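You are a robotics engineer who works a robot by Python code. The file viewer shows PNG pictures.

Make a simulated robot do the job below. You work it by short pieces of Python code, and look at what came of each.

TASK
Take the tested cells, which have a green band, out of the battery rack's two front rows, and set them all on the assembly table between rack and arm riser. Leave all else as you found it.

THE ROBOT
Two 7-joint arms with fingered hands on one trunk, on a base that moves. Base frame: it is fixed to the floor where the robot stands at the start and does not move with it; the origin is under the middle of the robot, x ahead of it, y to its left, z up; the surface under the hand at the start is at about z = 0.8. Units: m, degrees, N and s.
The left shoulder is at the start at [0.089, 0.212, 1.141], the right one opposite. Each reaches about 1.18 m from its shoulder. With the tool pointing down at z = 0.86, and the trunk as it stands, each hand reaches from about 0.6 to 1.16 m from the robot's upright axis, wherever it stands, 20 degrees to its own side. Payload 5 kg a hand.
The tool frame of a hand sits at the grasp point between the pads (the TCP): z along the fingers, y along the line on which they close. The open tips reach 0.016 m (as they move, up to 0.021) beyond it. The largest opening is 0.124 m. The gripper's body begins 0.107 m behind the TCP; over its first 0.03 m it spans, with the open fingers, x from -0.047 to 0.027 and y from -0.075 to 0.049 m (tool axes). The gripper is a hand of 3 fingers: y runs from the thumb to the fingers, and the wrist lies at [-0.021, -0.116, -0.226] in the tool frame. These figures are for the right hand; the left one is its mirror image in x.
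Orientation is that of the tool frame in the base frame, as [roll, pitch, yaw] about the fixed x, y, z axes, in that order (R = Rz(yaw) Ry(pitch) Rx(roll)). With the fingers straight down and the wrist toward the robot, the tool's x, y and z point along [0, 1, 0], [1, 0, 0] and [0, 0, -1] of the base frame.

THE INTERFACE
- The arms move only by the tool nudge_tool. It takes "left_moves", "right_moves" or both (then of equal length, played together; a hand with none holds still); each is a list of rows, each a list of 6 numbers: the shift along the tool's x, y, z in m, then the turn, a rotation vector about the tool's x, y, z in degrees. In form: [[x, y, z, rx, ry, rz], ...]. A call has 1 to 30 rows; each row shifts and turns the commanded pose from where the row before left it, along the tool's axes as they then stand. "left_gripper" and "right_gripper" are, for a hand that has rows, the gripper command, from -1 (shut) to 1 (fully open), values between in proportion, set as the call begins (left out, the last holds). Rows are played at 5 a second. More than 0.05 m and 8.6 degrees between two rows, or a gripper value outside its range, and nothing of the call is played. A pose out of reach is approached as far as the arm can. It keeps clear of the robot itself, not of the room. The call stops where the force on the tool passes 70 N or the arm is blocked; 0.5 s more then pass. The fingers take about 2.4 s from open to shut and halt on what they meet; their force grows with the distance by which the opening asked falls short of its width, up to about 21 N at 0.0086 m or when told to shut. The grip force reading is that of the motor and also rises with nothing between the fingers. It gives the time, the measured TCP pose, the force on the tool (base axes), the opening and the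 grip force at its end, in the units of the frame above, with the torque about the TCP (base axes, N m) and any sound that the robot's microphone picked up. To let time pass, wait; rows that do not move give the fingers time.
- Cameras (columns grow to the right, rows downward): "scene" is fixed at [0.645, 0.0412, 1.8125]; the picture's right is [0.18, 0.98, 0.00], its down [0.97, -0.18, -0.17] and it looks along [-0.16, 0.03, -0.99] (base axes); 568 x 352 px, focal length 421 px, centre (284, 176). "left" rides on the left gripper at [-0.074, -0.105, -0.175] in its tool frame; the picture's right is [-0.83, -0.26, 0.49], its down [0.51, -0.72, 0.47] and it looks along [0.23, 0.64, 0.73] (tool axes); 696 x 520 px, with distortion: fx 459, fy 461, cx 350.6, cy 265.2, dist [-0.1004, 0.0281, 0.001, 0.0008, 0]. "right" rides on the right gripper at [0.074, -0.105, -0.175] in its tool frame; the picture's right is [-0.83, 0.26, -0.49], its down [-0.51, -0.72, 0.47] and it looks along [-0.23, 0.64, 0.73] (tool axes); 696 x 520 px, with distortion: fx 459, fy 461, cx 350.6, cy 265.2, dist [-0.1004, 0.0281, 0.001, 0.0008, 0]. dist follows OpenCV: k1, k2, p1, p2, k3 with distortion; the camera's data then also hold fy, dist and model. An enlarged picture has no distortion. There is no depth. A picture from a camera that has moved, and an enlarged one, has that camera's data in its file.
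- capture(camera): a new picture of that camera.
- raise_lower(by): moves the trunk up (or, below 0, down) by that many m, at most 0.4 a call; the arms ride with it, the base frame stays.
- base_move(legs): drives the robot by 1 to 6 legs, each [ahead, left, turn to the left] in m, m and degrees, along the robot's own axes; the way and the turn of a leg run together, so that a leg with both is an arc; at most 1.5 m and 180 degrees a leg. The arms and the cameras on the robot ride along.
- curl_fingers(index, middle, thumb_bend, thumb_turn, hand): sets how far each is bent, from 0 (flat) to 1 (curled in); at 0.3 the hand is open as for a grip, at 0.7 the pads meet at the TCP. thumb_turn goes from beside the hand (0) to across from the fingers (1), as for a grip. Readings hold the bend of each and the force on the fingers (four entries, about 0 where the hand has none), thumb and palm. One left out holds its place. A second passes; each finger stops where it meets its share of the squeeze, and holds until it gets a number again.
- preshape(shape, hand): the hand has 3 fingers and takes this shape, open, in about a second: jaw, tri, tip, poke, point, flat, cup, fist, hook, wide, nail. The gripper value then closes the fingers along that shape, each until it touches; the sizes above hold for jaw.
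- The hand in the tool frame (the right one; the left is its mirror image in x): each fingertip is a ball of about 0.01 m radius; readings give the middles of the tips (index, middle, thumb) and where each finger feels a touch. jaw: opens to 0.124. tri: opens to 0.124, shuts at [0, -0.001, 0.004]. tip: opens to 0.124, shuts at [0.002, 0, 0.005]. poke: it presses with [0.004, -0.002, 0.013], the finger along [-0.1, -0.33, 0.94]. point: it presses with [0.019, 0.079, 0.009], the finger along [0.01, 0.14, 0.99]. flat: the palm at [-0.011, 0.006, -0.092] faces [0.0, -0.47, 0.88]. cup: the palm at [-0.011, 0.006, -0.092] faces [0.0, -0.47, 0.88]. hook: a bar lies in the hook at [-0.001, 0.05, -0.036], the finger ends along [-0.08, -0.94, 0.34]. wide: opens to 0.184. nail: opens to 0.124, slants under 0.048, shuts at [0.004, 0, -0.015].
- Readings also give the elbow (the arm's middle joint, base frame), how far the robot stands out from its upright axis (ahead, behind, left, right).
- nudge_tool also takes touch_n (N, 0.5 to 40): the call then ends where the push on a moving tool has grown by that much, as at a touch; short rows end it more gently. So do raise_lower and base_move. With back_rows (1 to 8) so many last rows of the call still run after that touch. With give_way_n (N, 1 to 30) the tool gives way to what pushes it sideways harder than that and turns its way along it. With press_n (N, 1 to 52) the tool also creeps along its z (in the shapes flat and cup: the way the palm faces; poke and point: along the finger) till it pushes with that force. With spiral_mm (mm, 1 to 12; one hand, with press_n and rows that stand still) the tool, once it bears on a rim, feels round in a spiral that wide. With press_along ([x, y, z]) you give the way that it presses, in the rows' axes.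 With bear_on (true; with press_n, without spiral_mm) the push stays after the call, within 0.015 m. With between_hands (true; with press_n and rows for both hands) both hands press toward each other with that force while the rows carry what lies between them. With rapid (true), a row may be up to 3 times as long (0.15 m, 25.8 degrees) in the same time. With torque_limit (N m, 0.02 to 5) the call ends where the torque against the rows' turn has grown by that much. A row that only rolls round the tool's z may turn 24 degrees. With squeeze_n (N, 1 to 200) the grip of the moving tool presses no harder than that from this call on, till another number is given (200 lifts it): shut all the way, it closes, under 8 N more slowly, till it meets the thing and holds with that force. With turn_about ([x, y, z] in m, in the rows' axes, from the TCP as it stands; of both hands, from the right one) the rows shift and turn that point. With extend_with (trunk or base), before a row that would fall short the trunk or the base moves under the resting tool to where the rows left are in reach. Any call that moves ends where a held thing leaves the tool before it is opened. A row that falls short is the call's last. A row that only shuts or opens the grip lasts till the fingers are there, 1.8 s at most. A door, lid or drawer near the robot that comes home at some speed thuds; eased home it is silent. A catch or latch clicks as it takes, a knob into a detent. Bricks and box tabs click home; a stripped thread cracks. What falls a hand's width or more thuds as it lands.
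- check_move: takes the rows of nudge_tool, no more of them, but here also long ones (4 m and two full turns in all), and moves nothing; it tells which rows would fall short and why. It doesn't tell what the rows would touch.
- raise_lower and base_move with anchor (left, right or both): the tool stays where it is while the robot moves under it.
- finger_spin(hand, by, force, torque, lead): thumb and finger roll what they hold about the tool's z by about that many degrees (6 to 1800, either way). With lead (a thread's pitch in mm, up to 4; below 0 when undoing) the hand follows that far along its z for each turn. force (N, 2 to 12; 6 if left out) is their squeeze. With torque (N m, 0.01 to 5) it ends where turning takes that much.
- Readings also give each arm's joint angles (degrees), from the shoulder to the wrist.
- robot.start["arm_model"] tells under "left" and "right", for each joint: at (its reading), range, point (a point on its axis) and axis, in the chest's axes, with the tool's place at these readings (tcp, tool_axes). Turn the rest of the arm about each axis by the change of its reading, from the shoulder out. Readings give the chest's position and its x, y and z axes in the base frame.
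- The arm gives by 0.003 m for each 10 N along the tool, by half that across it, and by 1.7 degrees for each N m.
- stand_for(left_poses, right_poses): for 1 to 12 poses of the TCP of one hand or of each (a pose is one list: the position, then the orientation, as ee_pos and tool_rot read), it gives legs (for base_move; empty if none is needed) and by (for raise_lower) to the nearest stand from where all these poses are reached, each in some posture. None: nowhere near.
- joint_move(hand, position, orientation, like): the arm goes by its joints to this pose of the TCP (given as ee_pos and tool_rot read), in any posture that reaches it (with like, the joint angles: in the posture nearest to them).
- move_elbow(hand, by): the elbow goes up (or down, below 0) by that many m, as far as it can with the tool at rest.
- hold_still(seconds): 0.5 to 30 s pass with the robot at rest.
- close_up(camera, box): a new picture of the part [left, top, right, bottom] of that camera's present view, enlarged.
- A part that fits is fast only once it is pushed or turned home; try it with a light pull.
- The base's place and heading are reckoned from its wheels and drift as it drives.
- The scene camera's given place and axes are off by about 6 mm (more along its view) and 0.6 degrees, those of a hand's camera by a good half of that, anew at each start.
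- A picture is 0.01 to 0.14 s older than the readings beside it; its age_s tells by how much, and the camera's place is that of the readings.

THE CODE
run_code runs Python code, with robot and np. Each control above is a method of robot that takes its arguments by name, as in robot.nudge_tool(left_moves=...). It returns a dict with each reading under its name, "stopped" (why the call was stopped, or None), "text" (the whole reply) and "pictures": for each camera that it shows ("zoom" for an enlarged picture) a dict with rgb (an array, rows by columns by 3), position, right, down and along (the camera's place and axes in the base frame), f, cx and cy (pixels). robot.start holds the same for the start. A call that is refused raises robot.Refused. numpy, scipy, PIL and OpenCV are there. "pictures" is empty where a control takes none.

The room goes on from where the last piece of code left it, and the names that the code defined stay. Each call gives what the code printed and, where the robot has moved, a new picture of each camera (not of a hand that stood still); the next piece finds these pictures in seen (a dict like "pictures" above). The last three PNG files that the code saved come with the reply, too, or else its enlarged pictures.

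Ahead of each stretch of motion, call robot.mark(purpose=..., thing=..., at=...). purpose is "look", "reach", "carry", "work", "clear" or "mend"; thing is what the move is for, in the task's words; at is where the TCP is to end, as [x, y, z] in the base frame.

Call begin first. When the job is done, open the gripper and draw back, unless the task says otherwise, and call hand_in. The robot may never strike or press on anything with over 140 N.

Request:
begin()

```text
The code runs in /workdir/runs/start0.
time: 0.0
left_ee_pos: [0.7404, 0.4347, 0.9447]
left_tool_rot: [-179.9, 0.0, 90.0]
left_ft_force: [0.1, 0.4, 0.4]
left_ft_torque: [0.01, 0.03, 0.02]
left_width: 0.1234
left_grasp_force: 0.0
left_shape: jaw
left_bend: [0.3, 0.3, 0.3, 0.97]
left_finger forces: [0.1, 0.0, 0.0, 0.0, 0.1, 0.1]
left_fingertips: [[-0.0084, 0.0713, 0.0037], [0.0156, 0.0707, 0.0051], [0.0003, -0.0714, 0.0017]]
left_joint angles: [66.7, 38.2, 3.1, 109.6, 39.6, -103.6, 9.9]
left_elbow: [0.3236, 0.5062, 0.8478]
right_ee_pos: [0.7189, -0.2331, 1.0257]
right_tool_rot: [-180.0, 0.1, 90.1]
right_ft_force: [-0.3, -0.5, -0.5]
right_ft_torque: [0.0, 0.06, 0.02]
right_width: 0.1235
right_grasp_force: 0.0
right_shape: jaw
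right_bend: [0.3, 0.3, 0.3, 0.97]
right_finger forces: [0.0, 0.1, 0.1, 0.0, 0.0, 0.0]
right_fingertips: [[0.0093, 0.0713, 0.0044], [-0.0157, 0.0726, 0.0048], [-0.0003, -0.0722, 0.0018]]
right_joint angles: [99.7, 52.6, -45.6, 119.4, -122.7, 97.3, -129.3]
right_elbow: [0.3806, -0.576, 1.0371]
trunk travel left (down, up): [-0.333, 0.231]
robot x, y, heading: [-0.0039, 0.0007, 0.2]
stands out: [0.836, 0.288, 0.595, 0.671]
chest position: [0.0718, -0.0005, 1.151]
chest axes: [[0.8348, 0.0, -0.5505], [0.0, 1.0, 0.0], [0.5505, 0.0, 0.8348]]
at 0 s; pictures: scene, right, left
```

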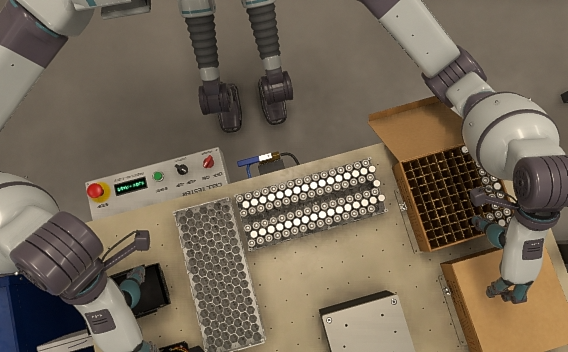

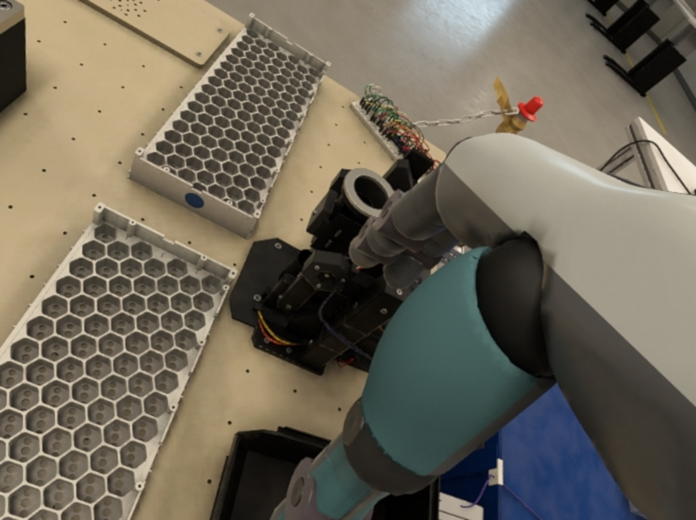

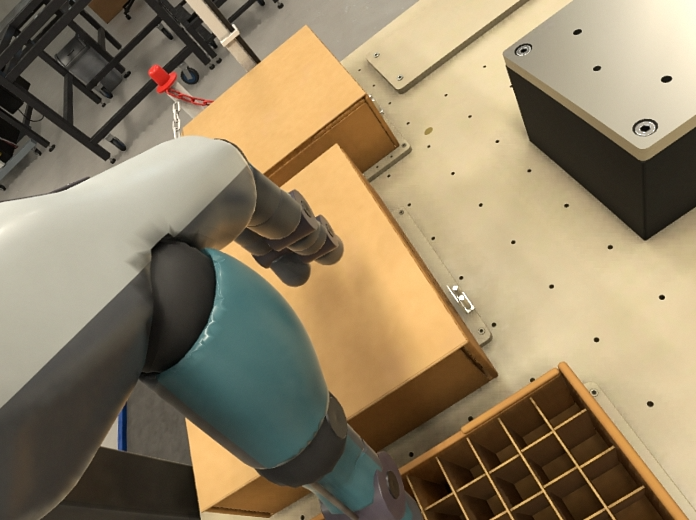

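```python
from PIL import Image
import json
print(robot.start.keys())
for k,v in robot.start['pictures'].items():
    print(k,{a:(b if a!='rgb' else b.shape) for a,b in v.items()})
r=robot.close_up(camera='scene',box=[225,145,400,260])
z=r['pictures']['zoom']; print({a:(b if a!='rgb' else b.shape) for a,b in z.items()})
Image.fromarray(z['rgb']).save('a.png')
r=robot.close_up(camera='scene',box=[200,150,440,352])
Image.fromarray(r['pictures']['zoom']['rgb']).save('b.png')
print(robot.start['arm_model'])
```

```text
dict_keys(['stopped', 'text', 'time', 'left_ee_pos', 'left_tool_rot', 'left_ft_force', 'left_ft_torque', 'left_width', 'left_grasp_force', 'left_shape', 'left_bend', 'left_finger forces', 'left_fingertips', 'left_joint angles', 'left_elbow', 'right_ee_pos', 'right_tool_rot', 'right_ft_force', 'right_ft_torque', 'right_width', 'right_grasp_force', 'right_shape', 'right_bend', 'right_finger forces', 'right_fingertips', 'right_joint angles', 'right_elbow', 'trunk travel left (down, up)', 'robot x, y, heading', 'stands out', 'chest position', 'chest axes', 'pictures', 'arm_model'])
scene {'position': array([0.645 , 0.0412, 1.8125]), 'right': array([0.1801, 0.9836, 0.    ]), 'down': array([ 0.9699, -0.1776, -0.1668]), 'along': array([-0.1641,  0.03  , -0.986 ]), 'f': 421.0, 'cx': 284.0, 'cy': 176.0, 'age_s': 0.088, 'rgb': (352, 568, 3)}
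right {'position': array([ 0.6134, -0.1586,  1.2007]), 'right': array([ 0.2616, -0.8305,  0.4919]), 'down': array([-0.7216, -0.5067, -0.4718]), 'along': array([ 0.641 , -0.2315, -0.7318]), 'f': 459.0, 'cx': 350.6, 'cy': 265.2, 'fy': 461.0, 'dist': array([-0.1004,  0.0281,  0.001 ,  0.0008,  0.    ]), 'model': 'radial', 'age_s': 0.027, 'rgb': (520, 696, 3)}
left {'position': array([0.6358, 0.3612, 1.1198]), 'right': array([-0.2625, -0.8306, -0.4911]), 'down': array([-0.7208,  0.5071, -0.4724]), 'along': array([ 0.6414,  0.2299, -0.7319]), 'f': 459.0, 'cx': 350.6, 'cy': 265.2, 'fy': 461.0, 'dist': array([-0.1004,  0.0281,  0.001 ,  0.0008,  0.    ]), 'model': 'radial', 'age_s': 0.048, 'rgb': (520, 696, 3)}
{'position': array([0.645 , 0.0412, 1.8125]), 'right': array([0.1801, 0.9836, 0.    ]), 'down': array([ 0.9699, -0.1776, -0.1668]), 'along': array([-0.1641,  0.03  , -0.986 ]), 'f': 1288.6, 'cx': 196.8, 'cy': 94.9, 'age_s': 0.088, 'rgb': (352, 568, 3)}
{'left': {'at': [66.74, 38.16, 3.11, 109.63, 39.58, -103.62, 9.94], 'range': [[-66.0, 170.0], [-23.0, 147.0], [-147.0, 147.0], [2.0, 144.0], [-164.0, 164.0], [-115.0, 115.0], [-172.0, 172.0]], 'point': [[0.02, 0.1279, 0.0], [0.02, 0.2117, 0.0], [0.1237, 0.3004, -0.0446], [0.3786, 0.5088, -0.1152], [0.4216, 0.5066, 0.0242], [0.4515, 0.4563, 0.3187], [0.5033, 0.4563, 0.3002]], 'axis': [[0.0, -1.0, 0.0], [0.395, 0.0, 0.9187], [-0.7224, -0.6178, 0.3106], [0.5882, -0.7852, -0.1939], [-0.0998, 0.1674, -0.9808], [-0.0581, -0.985, -0.1623], [-0.9419, 0.0002, 0.3359]], 'slides': [False, False, False, False, False, False, False], 'tcp': [0.6723, 0.4349, 0.1941], 'tool_axes': [[0.0001, 1.0, -0.0004], [0.8351, 0.0001, 0.5501], [0.5501, -0.0003, -0.8351]]}, 'right': {'at': [99.74, 52.61, -45.6, 119.42, -122.7, 97.33, -129.25], 'range':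 [[-66.0, 170.0], [-23.0, 147.0], [-147.0, 147.0], [2.0, 144.0], [-164.0, 164.0], [-115.0, 115.0], [-172.0, 172.0]], 'point': [[0.02, -0.128, 0.0], [0.02, -0.2117, 0.0], [0.1059, -0.3258, 0.0147], [0.3222, -0.5762, 0.0774], [0.3614, -0.4849, 0.184], [0.3885, -0.2542, 0.3743], [0.4403, -0.2542, 0.3559]], 'axis': [[0.0, -1.0, 0.0], [0.1692, 0.0, -0.9856], [0.5985, -0.7945, 0.1027], [-0.6688, -0.4249, 0.6101], [0.0902, 0.7682, 0.6338], [-0.2598, 0.6325, -0.7297], [0.9421, 0.0, -0.3354]], 'slides': [False, False, False, False, False, False, False], 'tcp': [0.6093, -0.2329, 0.2498], 'tool_axes': [[-0.0001, 1.0, -0.0003], [0.8348, 0.0003, 0.5506], [0.5506, -0.0002, -0.8348]]}}
at 0 s; pictures: a.png, b.png
```

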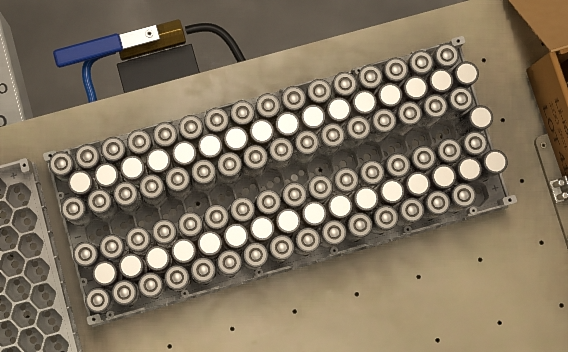

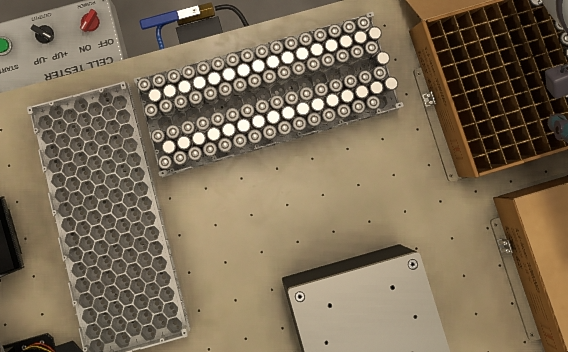

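```python
Z={}
for n,box in dict(a=[230,185,315,260],b=[280,165,365,235],c=[320,150,400,225]).items():
    r=robot.close_up(camera='scene',box=box)
    z=r['pictures']['zoom']; Z[n]=z; print({a:(b if a!='rgb' else b.shape) for a,b in z.items()})
    im=Image.fromarray(z['rgb']); im.resize((im.width*2,im.height*2),Image.LANCZOS).save(n+'.png')
```

```text
{'position': array([0.645 , 0.0412, 1.8125]), 'right': array([0.1801, 0.9836, 0.    ]), 'down': array([ 0.9699, -0.1776, -0.1668]), 'along': array([-0.1641,  0.03  , -0.986 ]), 'f': 1975.9, 'cx': 338.0, 'cy': -42.2, 'age_s': 0.088, 'rgb': (352, 568, 3)}
{'position': array([0.645 , 0.0412, 1.8125]), 'right': array([0.1801, 0.9836, 0.    ]), 'down': array([ 0.9699, -0.1776, -0.1668]), 'along': array([-0.1641,  0.03  , -0.986 ]), 'f': 2117.0, 'cx': 90.4, 'cy': 55.3, 'age_s': 0.088, 'rgb': (352, 568, 3)}
{'position': array([0.645 , 0.0412, 1.8125]), 'right': array([0.1801, 0.9836, 0.    ]), 'down': array([ 0.9699, -0.1776, -0.1668]), 'along': array([-0.1641,  0.03  , -0.986 ]), 'f': 1975.9, 'cx': -72.7, 'cy': 122.0, 'age_s': 0.088, 'rgb': (352, 568, 3)}
at 0 s; pictures: a.png, b.png, c.png
```

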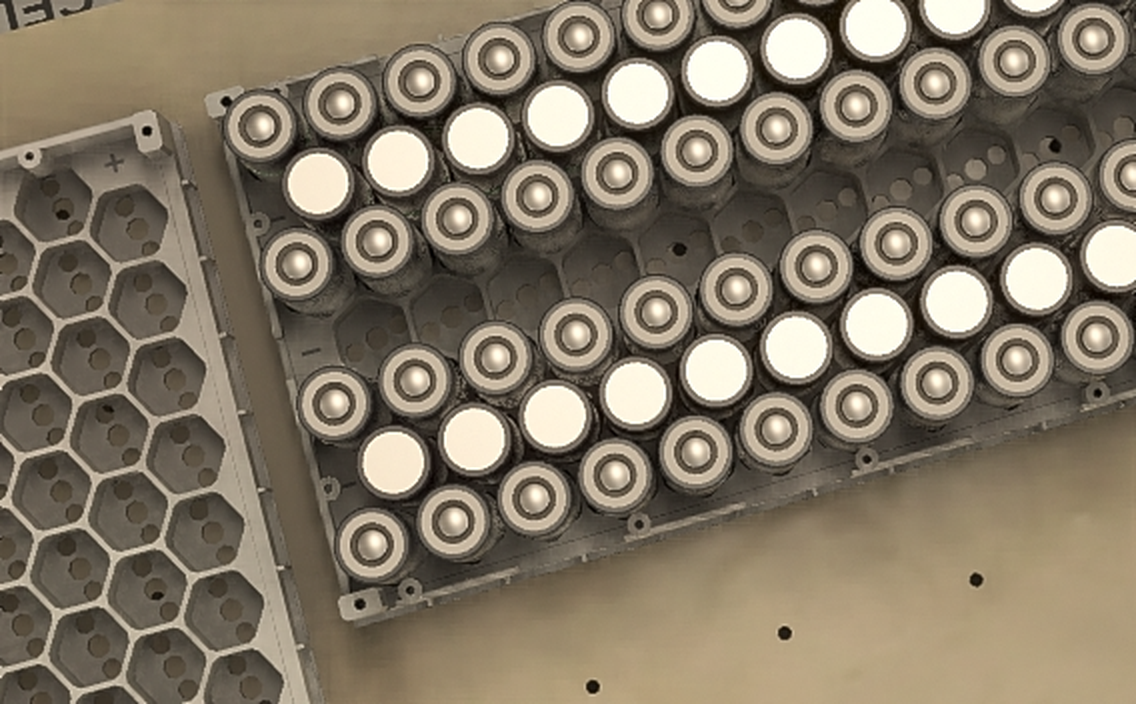

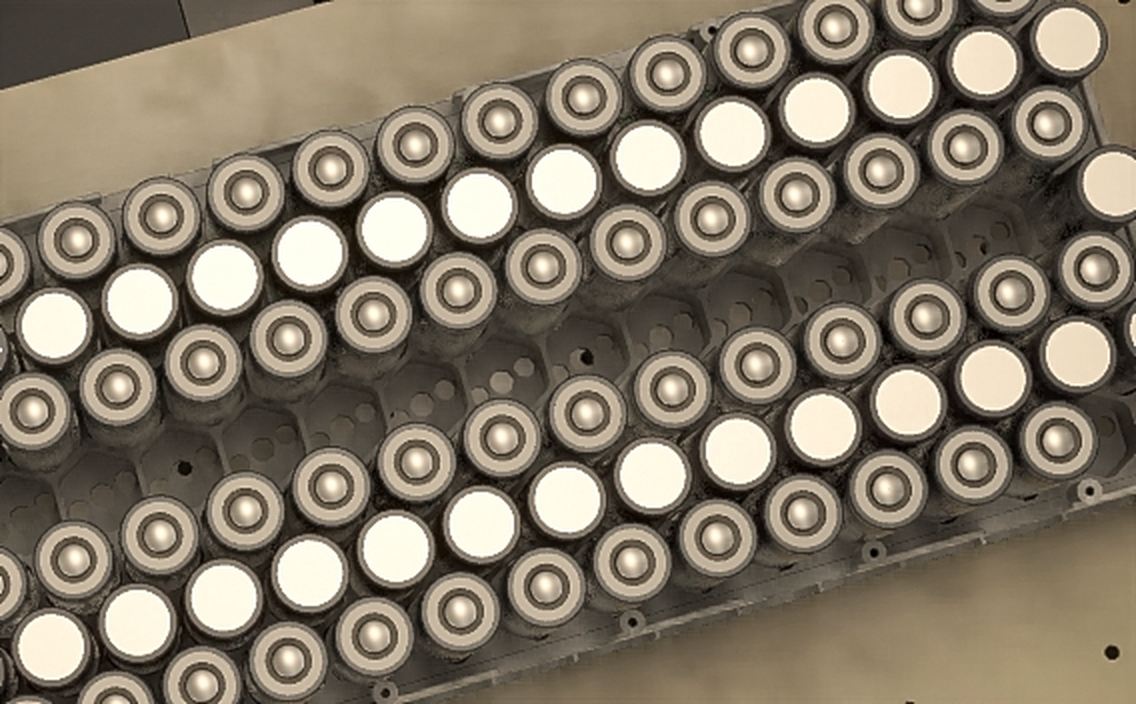

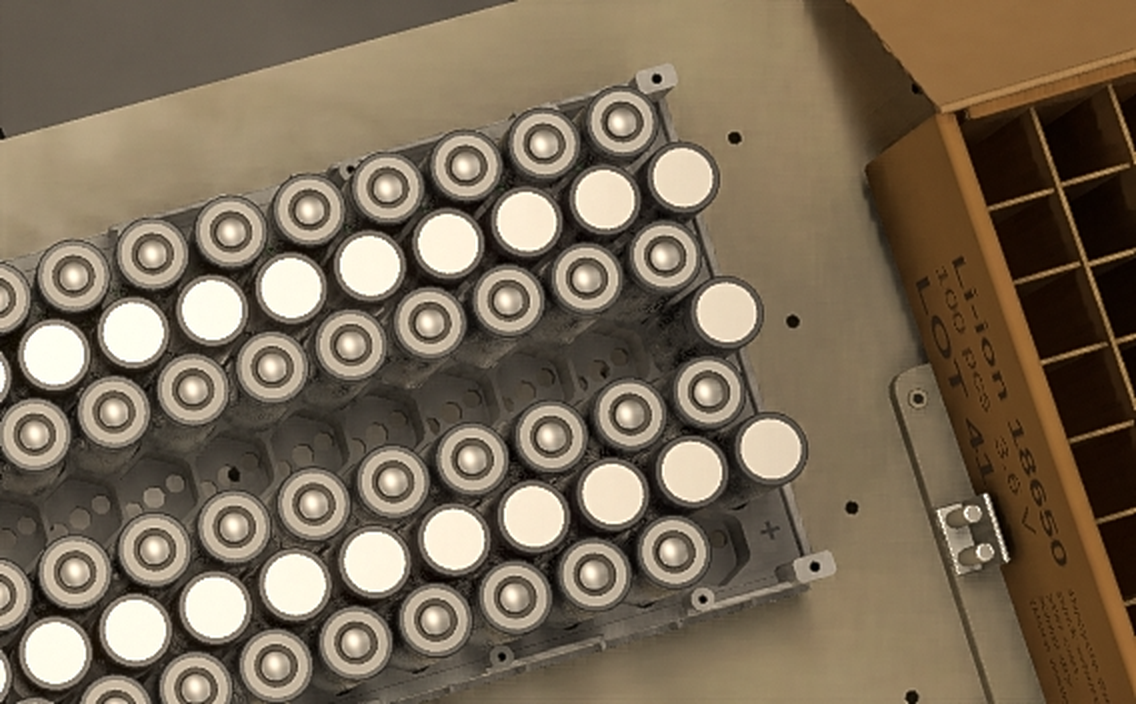

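```python
for n,box in dict(a=[380,90,568,260],b=[0,140,250,352],c=[140,0,340,180]).items():
    r=robot.close_up(camera='scene',box=box)
    z=r['pictures']['zoom']; 
    im=Image.fromarray(z['rgb']); im.resize((im.width*2,im.height*2),Image.LANCZOS).save(n+'.png')
```

```text
at 0 s; pictures: a.png, b.png, c.png
```

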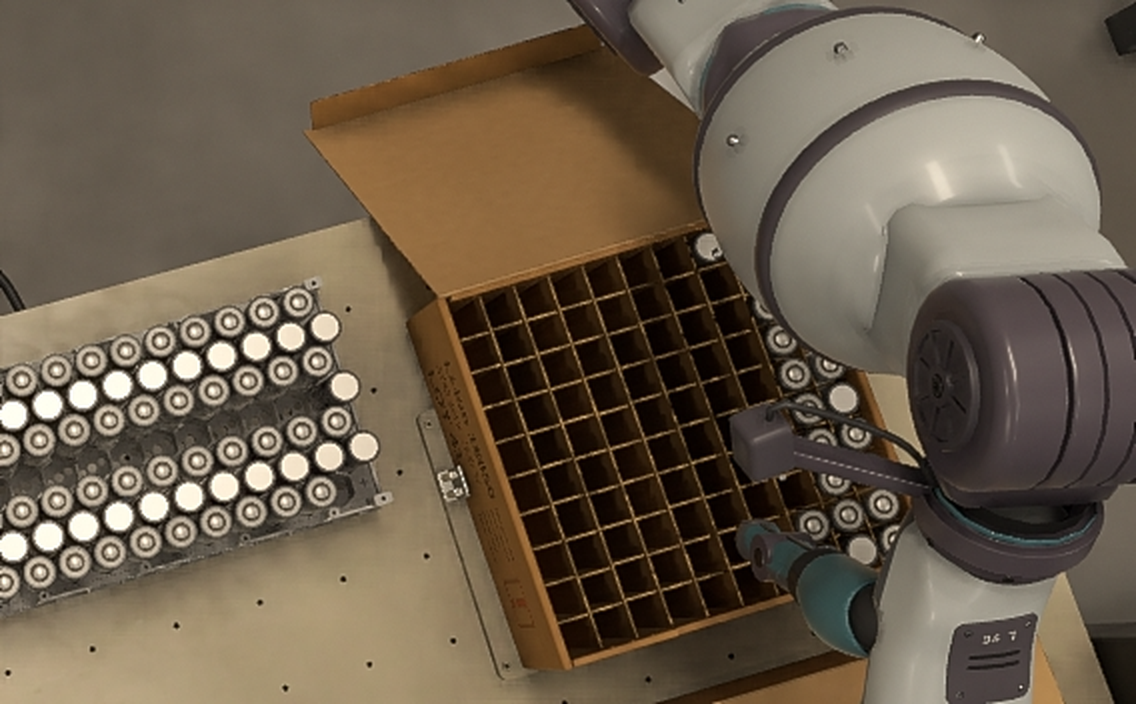

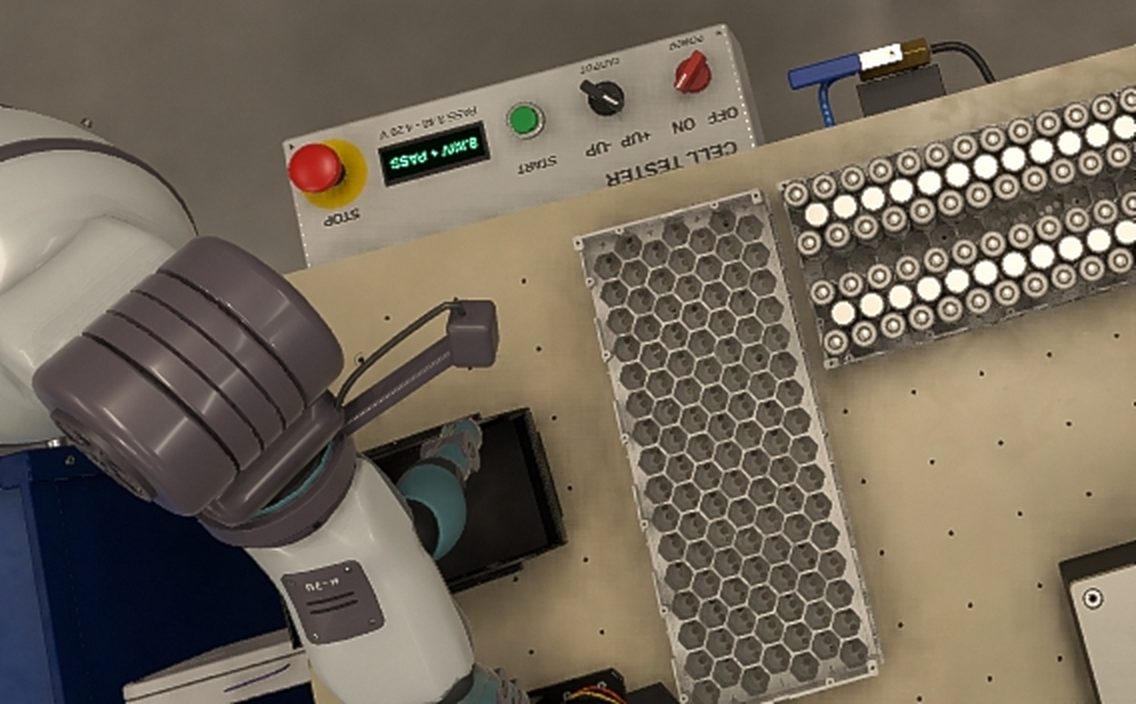

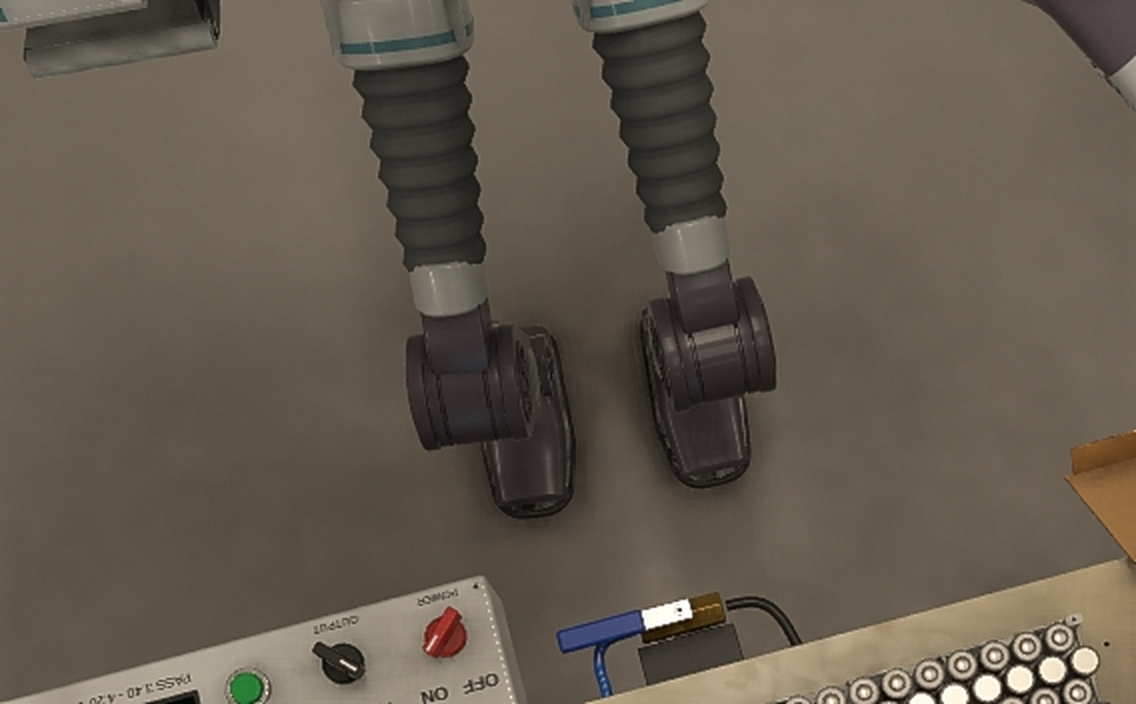

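```python
import cv2
def zoom(cam,box):
    return robot.close_up(camera=cam,box=box)['pictures']['zoom']
ims=[]
for n,box in dict(a=[232,185,292,255],b=[285,170,345,240],c=[335,152,395,225]).items():
    z=zoom('scene',box); rgb=z['rgb'].astype(float)
    # white balance and gamma
    rgb=rgb/np.array([1.0,0.92,0.78]); rgb=255*(np.clip(rgb/255,0,1))**0.55
    hsv=cv2.cvtColor(rgb.astype(np.uint8),cv2.COLOR_RGB2HSV).astype(float); hsv[...,1]=np.clip(hsv[...,1]*2.5,0,255)
    o=cv2.cvtColor(hsv.astype(np.uint8),cv2.COLOR_HSV2RGB)
    im=Image.fromarray(o); im.resize((im.width*2,im.height*2),Image.LANCZOS).save(n+'.png')
```

```text
at 0 s; pictures: a.png, b.png, c.png
```

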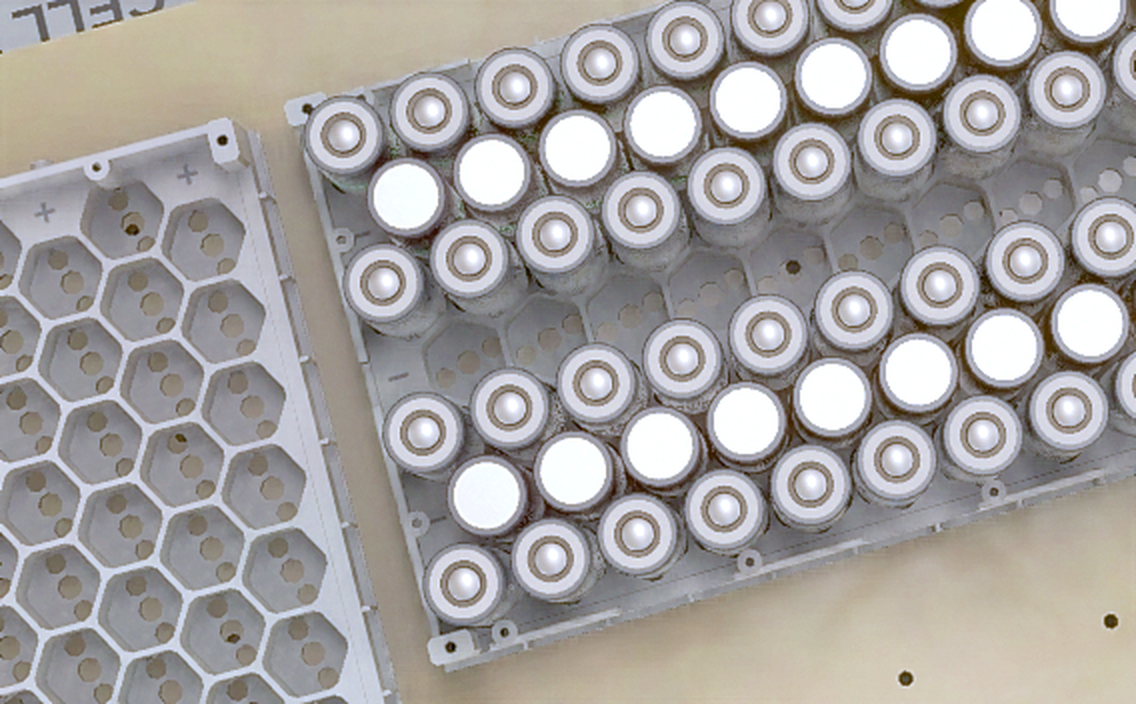

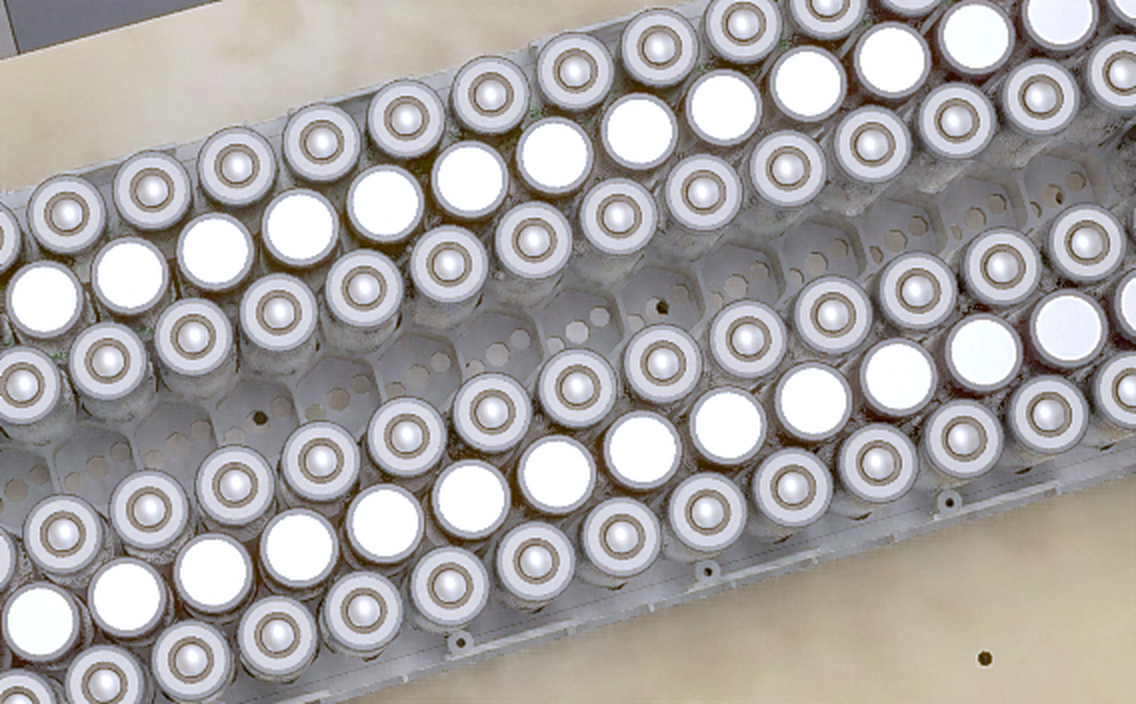

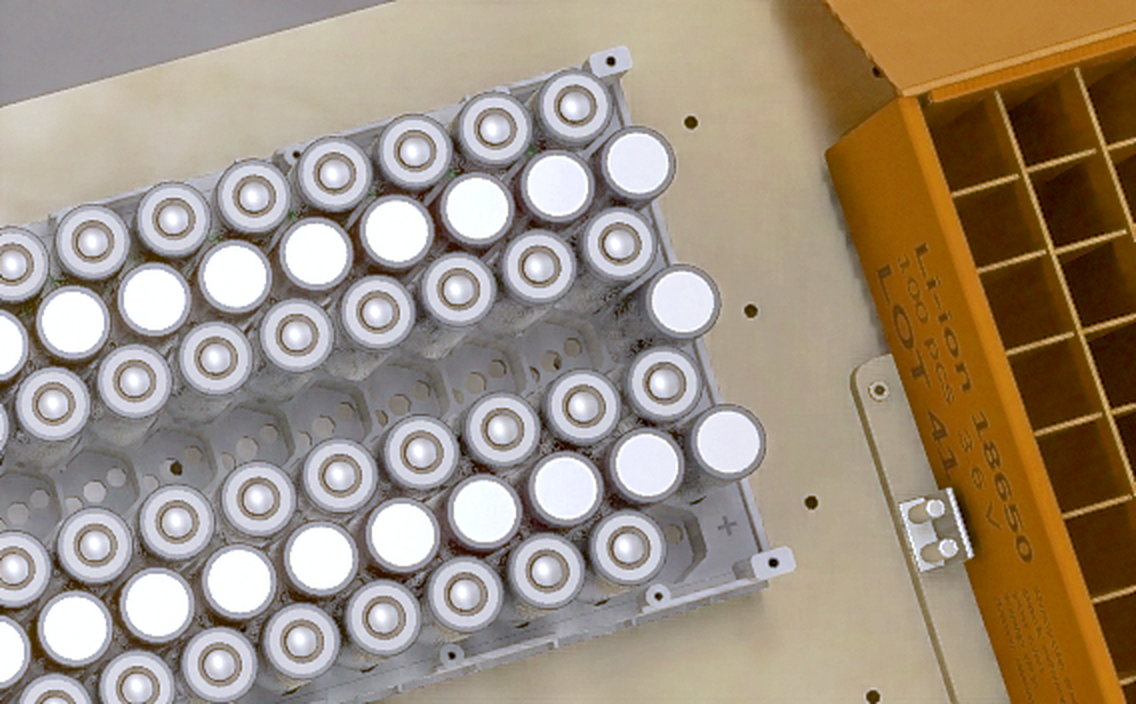

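```python
def avgzoom(cam,box,n=4):
    zs=[zoom(cam,box) for i in range(n)]
    z=dict(zs[0]); z['rgb']=np.mean([q['rgb'].astype(float) for q in zs],0); z['sd']=np.std([q['rgb'].astype(float) for q in zs],0).mean(); return z
GZ={}
for n,box in dict(a=[232,180,292,217],b=[278,167,338,204],c=[324,153,384,190]).items():
    z=avgzoom('scene',box); GZ[n]=z; rgb=z['rgb']; print(z['sd'],z['f'])
    rgb=rgb/np.array([1.0,0.92,0.78]); rgb=255*(np.clip(rgb/255,0,1))**0.6
    hsv=cv2.cvtColor(rgb.astype(np.uint8),cv2.COLOR_RGB2HSV).astype(float); hsv[...,1]=np.clip(hsv[...,1]*3,0,255)
    o=cv2.cvtColor(hsv.astype(np.uint8),cv2.COLOR_HSV2RGB)
    im=Image.fromarray(o); im.resize((im.width*2,im.height*2),Image.LANCZOS).save(n+'.png')
```

```text
0.5995110802818571 3985.4
0.5922583865346115 3985.4
0.6018944380771074 3985.4
at 0 s; pictures: a.png, b.png, c.png
```

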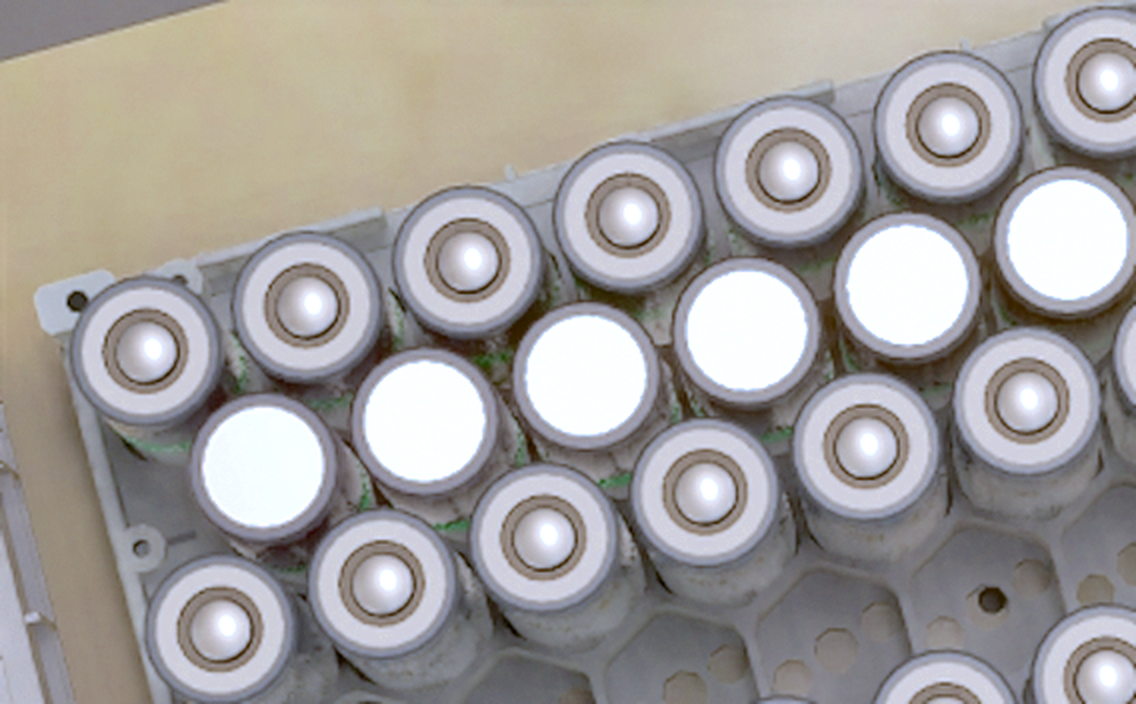

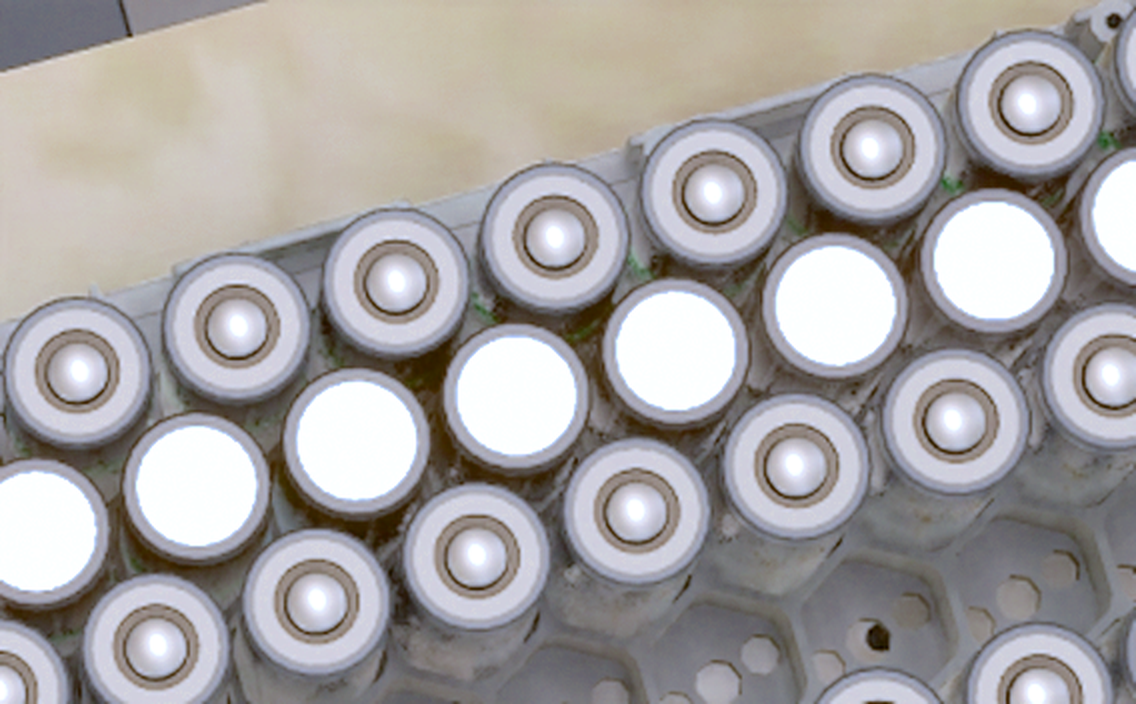

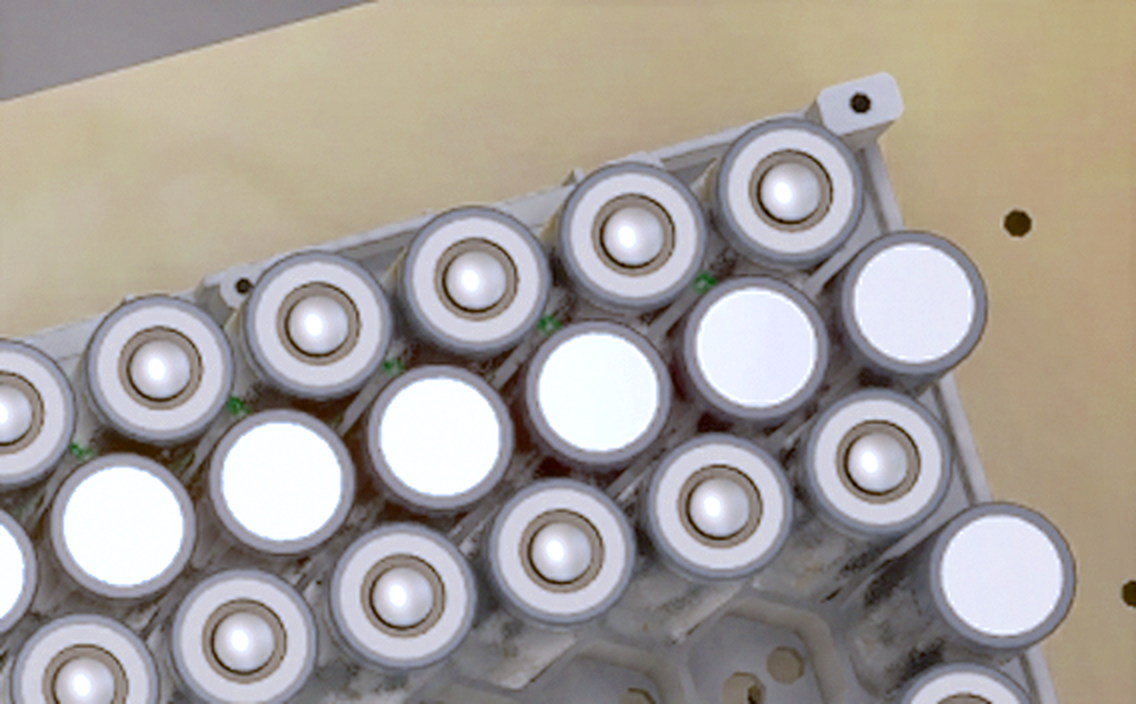

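```python
from scipy.spatial.transform import Rotation as Rot
from scipy import optimize, ndimage
def ray(p,u,v):
    if 'dist' in p and p.get('dist') is not None:
        K=np.array([[p['f'],0,p['cx']],[0,p['fy'],p['cy']],[0,0,1.]])
        x,y=cv2.undistortPoints(np.array([[[u,v]]],float),K,np.array(p['dist'],float))[0,0]
    else:
        x=(u-p['cx'])/p['f']; y=(v-p['cy'])/p.get('fy',p['f'])
    d=np.array(p['along'])+x*np.array(p['right'])+y*np.array(p['down'])
    return d/np.linalg.norm(d)
def onz(p,u,v,z):
    d=ray(p,u,v); o=np.array(p['position']); return o+d*(z-o[2])/d[2]
def proj(p,P):
    P=np.atleast_2d(P)-np.array(p['position'])
    c=np.c_[P@np.array(p['right']),P@np.array(p['down']),P@np.array(p['along'])]
    x=c[:,0]/c[:,2]; y=c[:,1]/c[:,2]
    if p.get('dist') is not None:
        k1,k2,p1,p2,k3=p['dist']; r2=x*x+y*y; g=1+k1*r2+k2*r2**2+k3*r2**3
        x,y=x*g+2*p1*x*y+p2*(r2+2*x*x), y*g+p1*(r2+2*y*y)+2*p2*x*y
    return np.c_[p['cx']+p['f']*x,p['cy']+p.get('fy',p['f'])*y]
def ortho(pics,z,x0,x1,y0,y1,res=0.00025):
    xs=np.arange(x0,x1,res); ys=np.arange(y0,y1,res)
    X,Y=np.meshgrid(xs,ys,indexing='ij'); P=np.c_[X.ravel(),Y.ravel(),np.full(X.size,z)]
    out=np.zeros(X.shape+(3,)); w=np.zeros(X.shape)
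    for p in pics:
        uv=proj(p,P).astype(np.float32).reshape(X.shape+(2,)); h,wd=p['rgb'].shape[:2]
        m=(uv[...,0]>1)&(uv[...,0]<wd-2)&(uv[...,1]>1)&(uv[...,1]<h-2)
        o=cv2.remap(p['rgb'].astype(np.float32),uv[...,0]-0.5,uv[...,1]-0.5,cv2.INTER_LINEAR)
        out+=o*m[...,None]; w+=m
    return (out/np.maximum(w,1)[...,None]),xs,ys
def scene_tiles():
    T=[]
    for box in ([228,178,322,236],[228,205,322,263],[300,150,394,208],[300,185,394,243],[270,165,364,223]):
        T.append(zoom('scene',box))
    return T
T0=scene_tiles()
o,xs,ys=ortho(T0,0.867,0.47,0.66,-0.08,0.31)
Image.fromarray(o.astype(np.uint8)).save('a.png')
g=cv2.cvtColor(o.astype(np.uint8),cv2.COLOR_RGB2GRAY)
c=cv2.HoughCircles(cv2.GaussianBlur(g,(0,0),1.5),cv2.HOUGH_GRADIENT,1,60,param1=80,param2=20,minRadius=26,maxRadius=33)[0]
C=np.c_[xs[0]+c[:,1]*0.00025,ys[0]+c[:,0]*0.00025,c[:,2]*0.00025]
print(len(C)); 
u=np.array([np.cos(np.radians(5.4)),np.sin(np.radians(5.4))]); 
a=C[:,:2]@u; b=C[:,:2]@np.array([-u[1],u[0]])
idx=np.lexsort((b,np.round((a-a.min())/0.0173)))
for i in idx[:50]: print(np.round(C[i],4),round(a[i],4),round(b[i],4))
```

```text
96
[ 0.5201 -0.0376  0.0077] 0.5143 -0.0864
[ 0.5181 -0.0179  0.0077] 0.5141 -0.0666
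[0.5164 0.0019 0.0075] 0.5143 -0.0467
[0.5146 0.0216 0.0075] 0.5144 -0.0269
[0.5126 0.0416 0.0075] 0.5143 -0.0068
[0.5096 0.0609 0.0081] 0.5131 0.0126
[0.5086 0.0811 0.0076] 0.514 0.0329
[0.5066 0.1004 0.0081] 0.5138 0.0523
[0.5054 0.1204 0.0081] 0.5145 0.0723
[0.5034 0.1404 0.0078] 0.5144 0.0924
[0.5014 0.1604 0.0076] 0.5142 0.1125
[0.4991 0.1801 0.0076] 0.5139 0.1324
[0.4974 0.1999 0.0076] 0.514 0.1522
[0.4954 0.2201 0.0076] 0.5139 0.1725
[0.4934 0.2399 0.0076] 0.5138 0.1924
[0.4914 0.2596 0.0076] 0.5136 0.2122
[ 0.5364 -0.0261  0.0074] 0.5315 -0.0765
[ 0.5344 -0.0064  0.0074] 0.5314 -0.0566
[0.5324 0.0136 0.0072] 0.5313 -0.0365
[0.5306 0.0334 0.0074] 0.5314 -0.0167
[0.5289 0.0531 0.0072] 0.5315 0.0031
[0.5266 0.0731 0.007 ] 0.5312 0.0232
[0.5249 0.0926 0.0072] 0.5313 0.0428
[0.5229 0.1126 0.0071] 0.5312 0.0629
[0.5211 0.1326 0.0072] 0.5313 0.083
[0.5191 0.1524 0.0072] 0.5312 0.1028
[0.5171 0.1721 0.0071] 0.531 0.1227
[0.5154 0.1921 0.0072] 0.5312 0.1428
[0.5134 0.2116 0.0072] 0.531 0.1624
[0.5114 0.2316 0.0072] 0.5309 0.1825
[0.5096 0.2514 0.0074] 0.531 0.2023
[0.5076 0.2714 0.0072] 0.5309 0.2224
[ 0.5546 -0.0344  0.0075] 0.5489 -0.0864
[ 0.5526 -0.0144  0.0075] 0.5488 -0.0663
[0.5506 0.0051 0.0075] 0.5487 -0.0467
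[0.5489 0.0249 0.0076] 0.5488 -0.0269
[0.5464 0.0446 0.0081] 0.5481 -0.007
[0.5449 0.0641 0.0081] 0.5485 0.0126
[0.5434 0.0839 0.0081] 0.5489 0.0324
[0.5409 0.1049 0.0081] 0.5483 0.0535
[0.5394 0.1239 0.0076] 0.5486 0.0726
[0.5369 0.1441 0.0081] 0.5481 0.093
[0.5356 0.1639 0.0076] 0.5487 0.1127
[0.5336 0.1834 0.0076] 0.5485 0.1323
[0.5316 0.2036 0.0074] 0.5484 0.1527
[0.5299 0.2234 0.0076] 0.5485 0.1725
[0.5279 0.2429 0.0076] 0.5484 0.1921
[0.5261 0.2629 0.0075] 0.5485 0.2122
[0.5421 0.2744 0.0072] 0.5655 0.2221
[ 0.5889 -0.0311  0.0075] 0.5833 -0.0864
at 0 s; pictures: a.png
```

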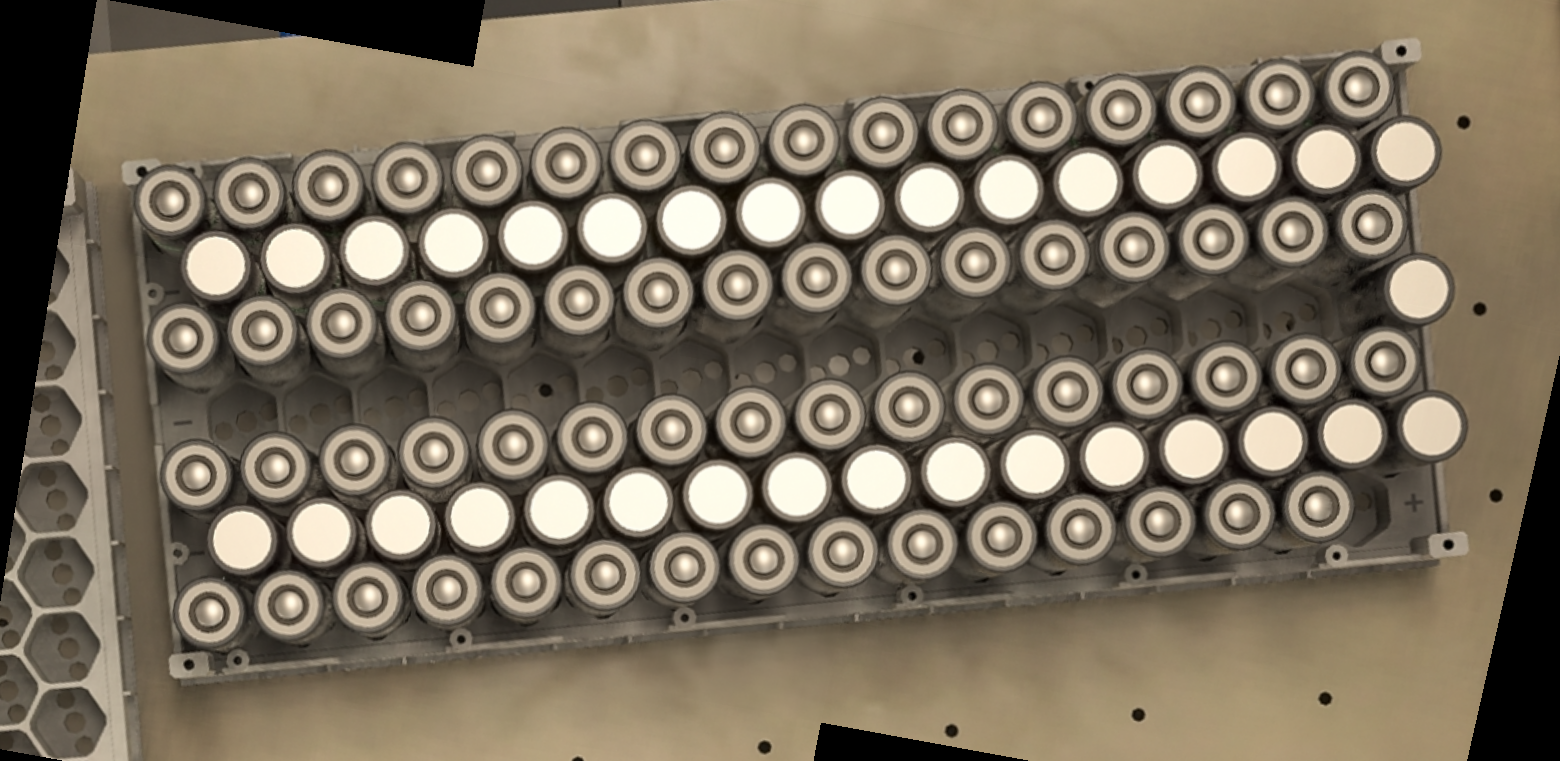

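```python
def Rm(rpy): return Rot.from_euler('xyz',rpy,degrees=True).as_matrix()
def rpy(R): return Rot.from_matrix(R).as_euler('xyz',degrees=True)
for hand in ('right','left'):
    poses=[[0.52,-0.04,0.86,180,0,95],[0.49,0.26,0.86,180,0,95],[0.68,0.0,0.86,180,0,95],[0.66,0.27,0.86,180,0,95],[0.40,0.1,0.95,180,0,95]]
    r=robot.stand_for(**{hand+'_poses':poses}); print(hand,r)
print([m for m in dir(robot) if not m.startswith('_')])
for c in ('right','left'):
    pass
z=zoom('right',[330,170,470,300]); Image.fromarray(z['rgb']).save('a.png')
z=zoom('left',[230,170,370,300]); Image.fromarray(z['rgb']).save('b.png')
z=zoom('right',[60,190,260,340]); Image.fromarray(z['rgb']).save('c.png')
```

```text
right {'stopped': None, 'text': 'legs: []\nby: 0.1', 'legs': [], 'by': 0.1, 'pictures': {}}
left {'stopped': None, 'text': 'legs: [[-0.15, 0.0, 0.0]]\nby: 0.0', 'legs': [[-0.15, 0.0, 0.0]], 'by': 0.0, 'pictures': {}}
['Refused', 'start']
at 0 s; pictures: scene, a.png, b.png, c.png
```

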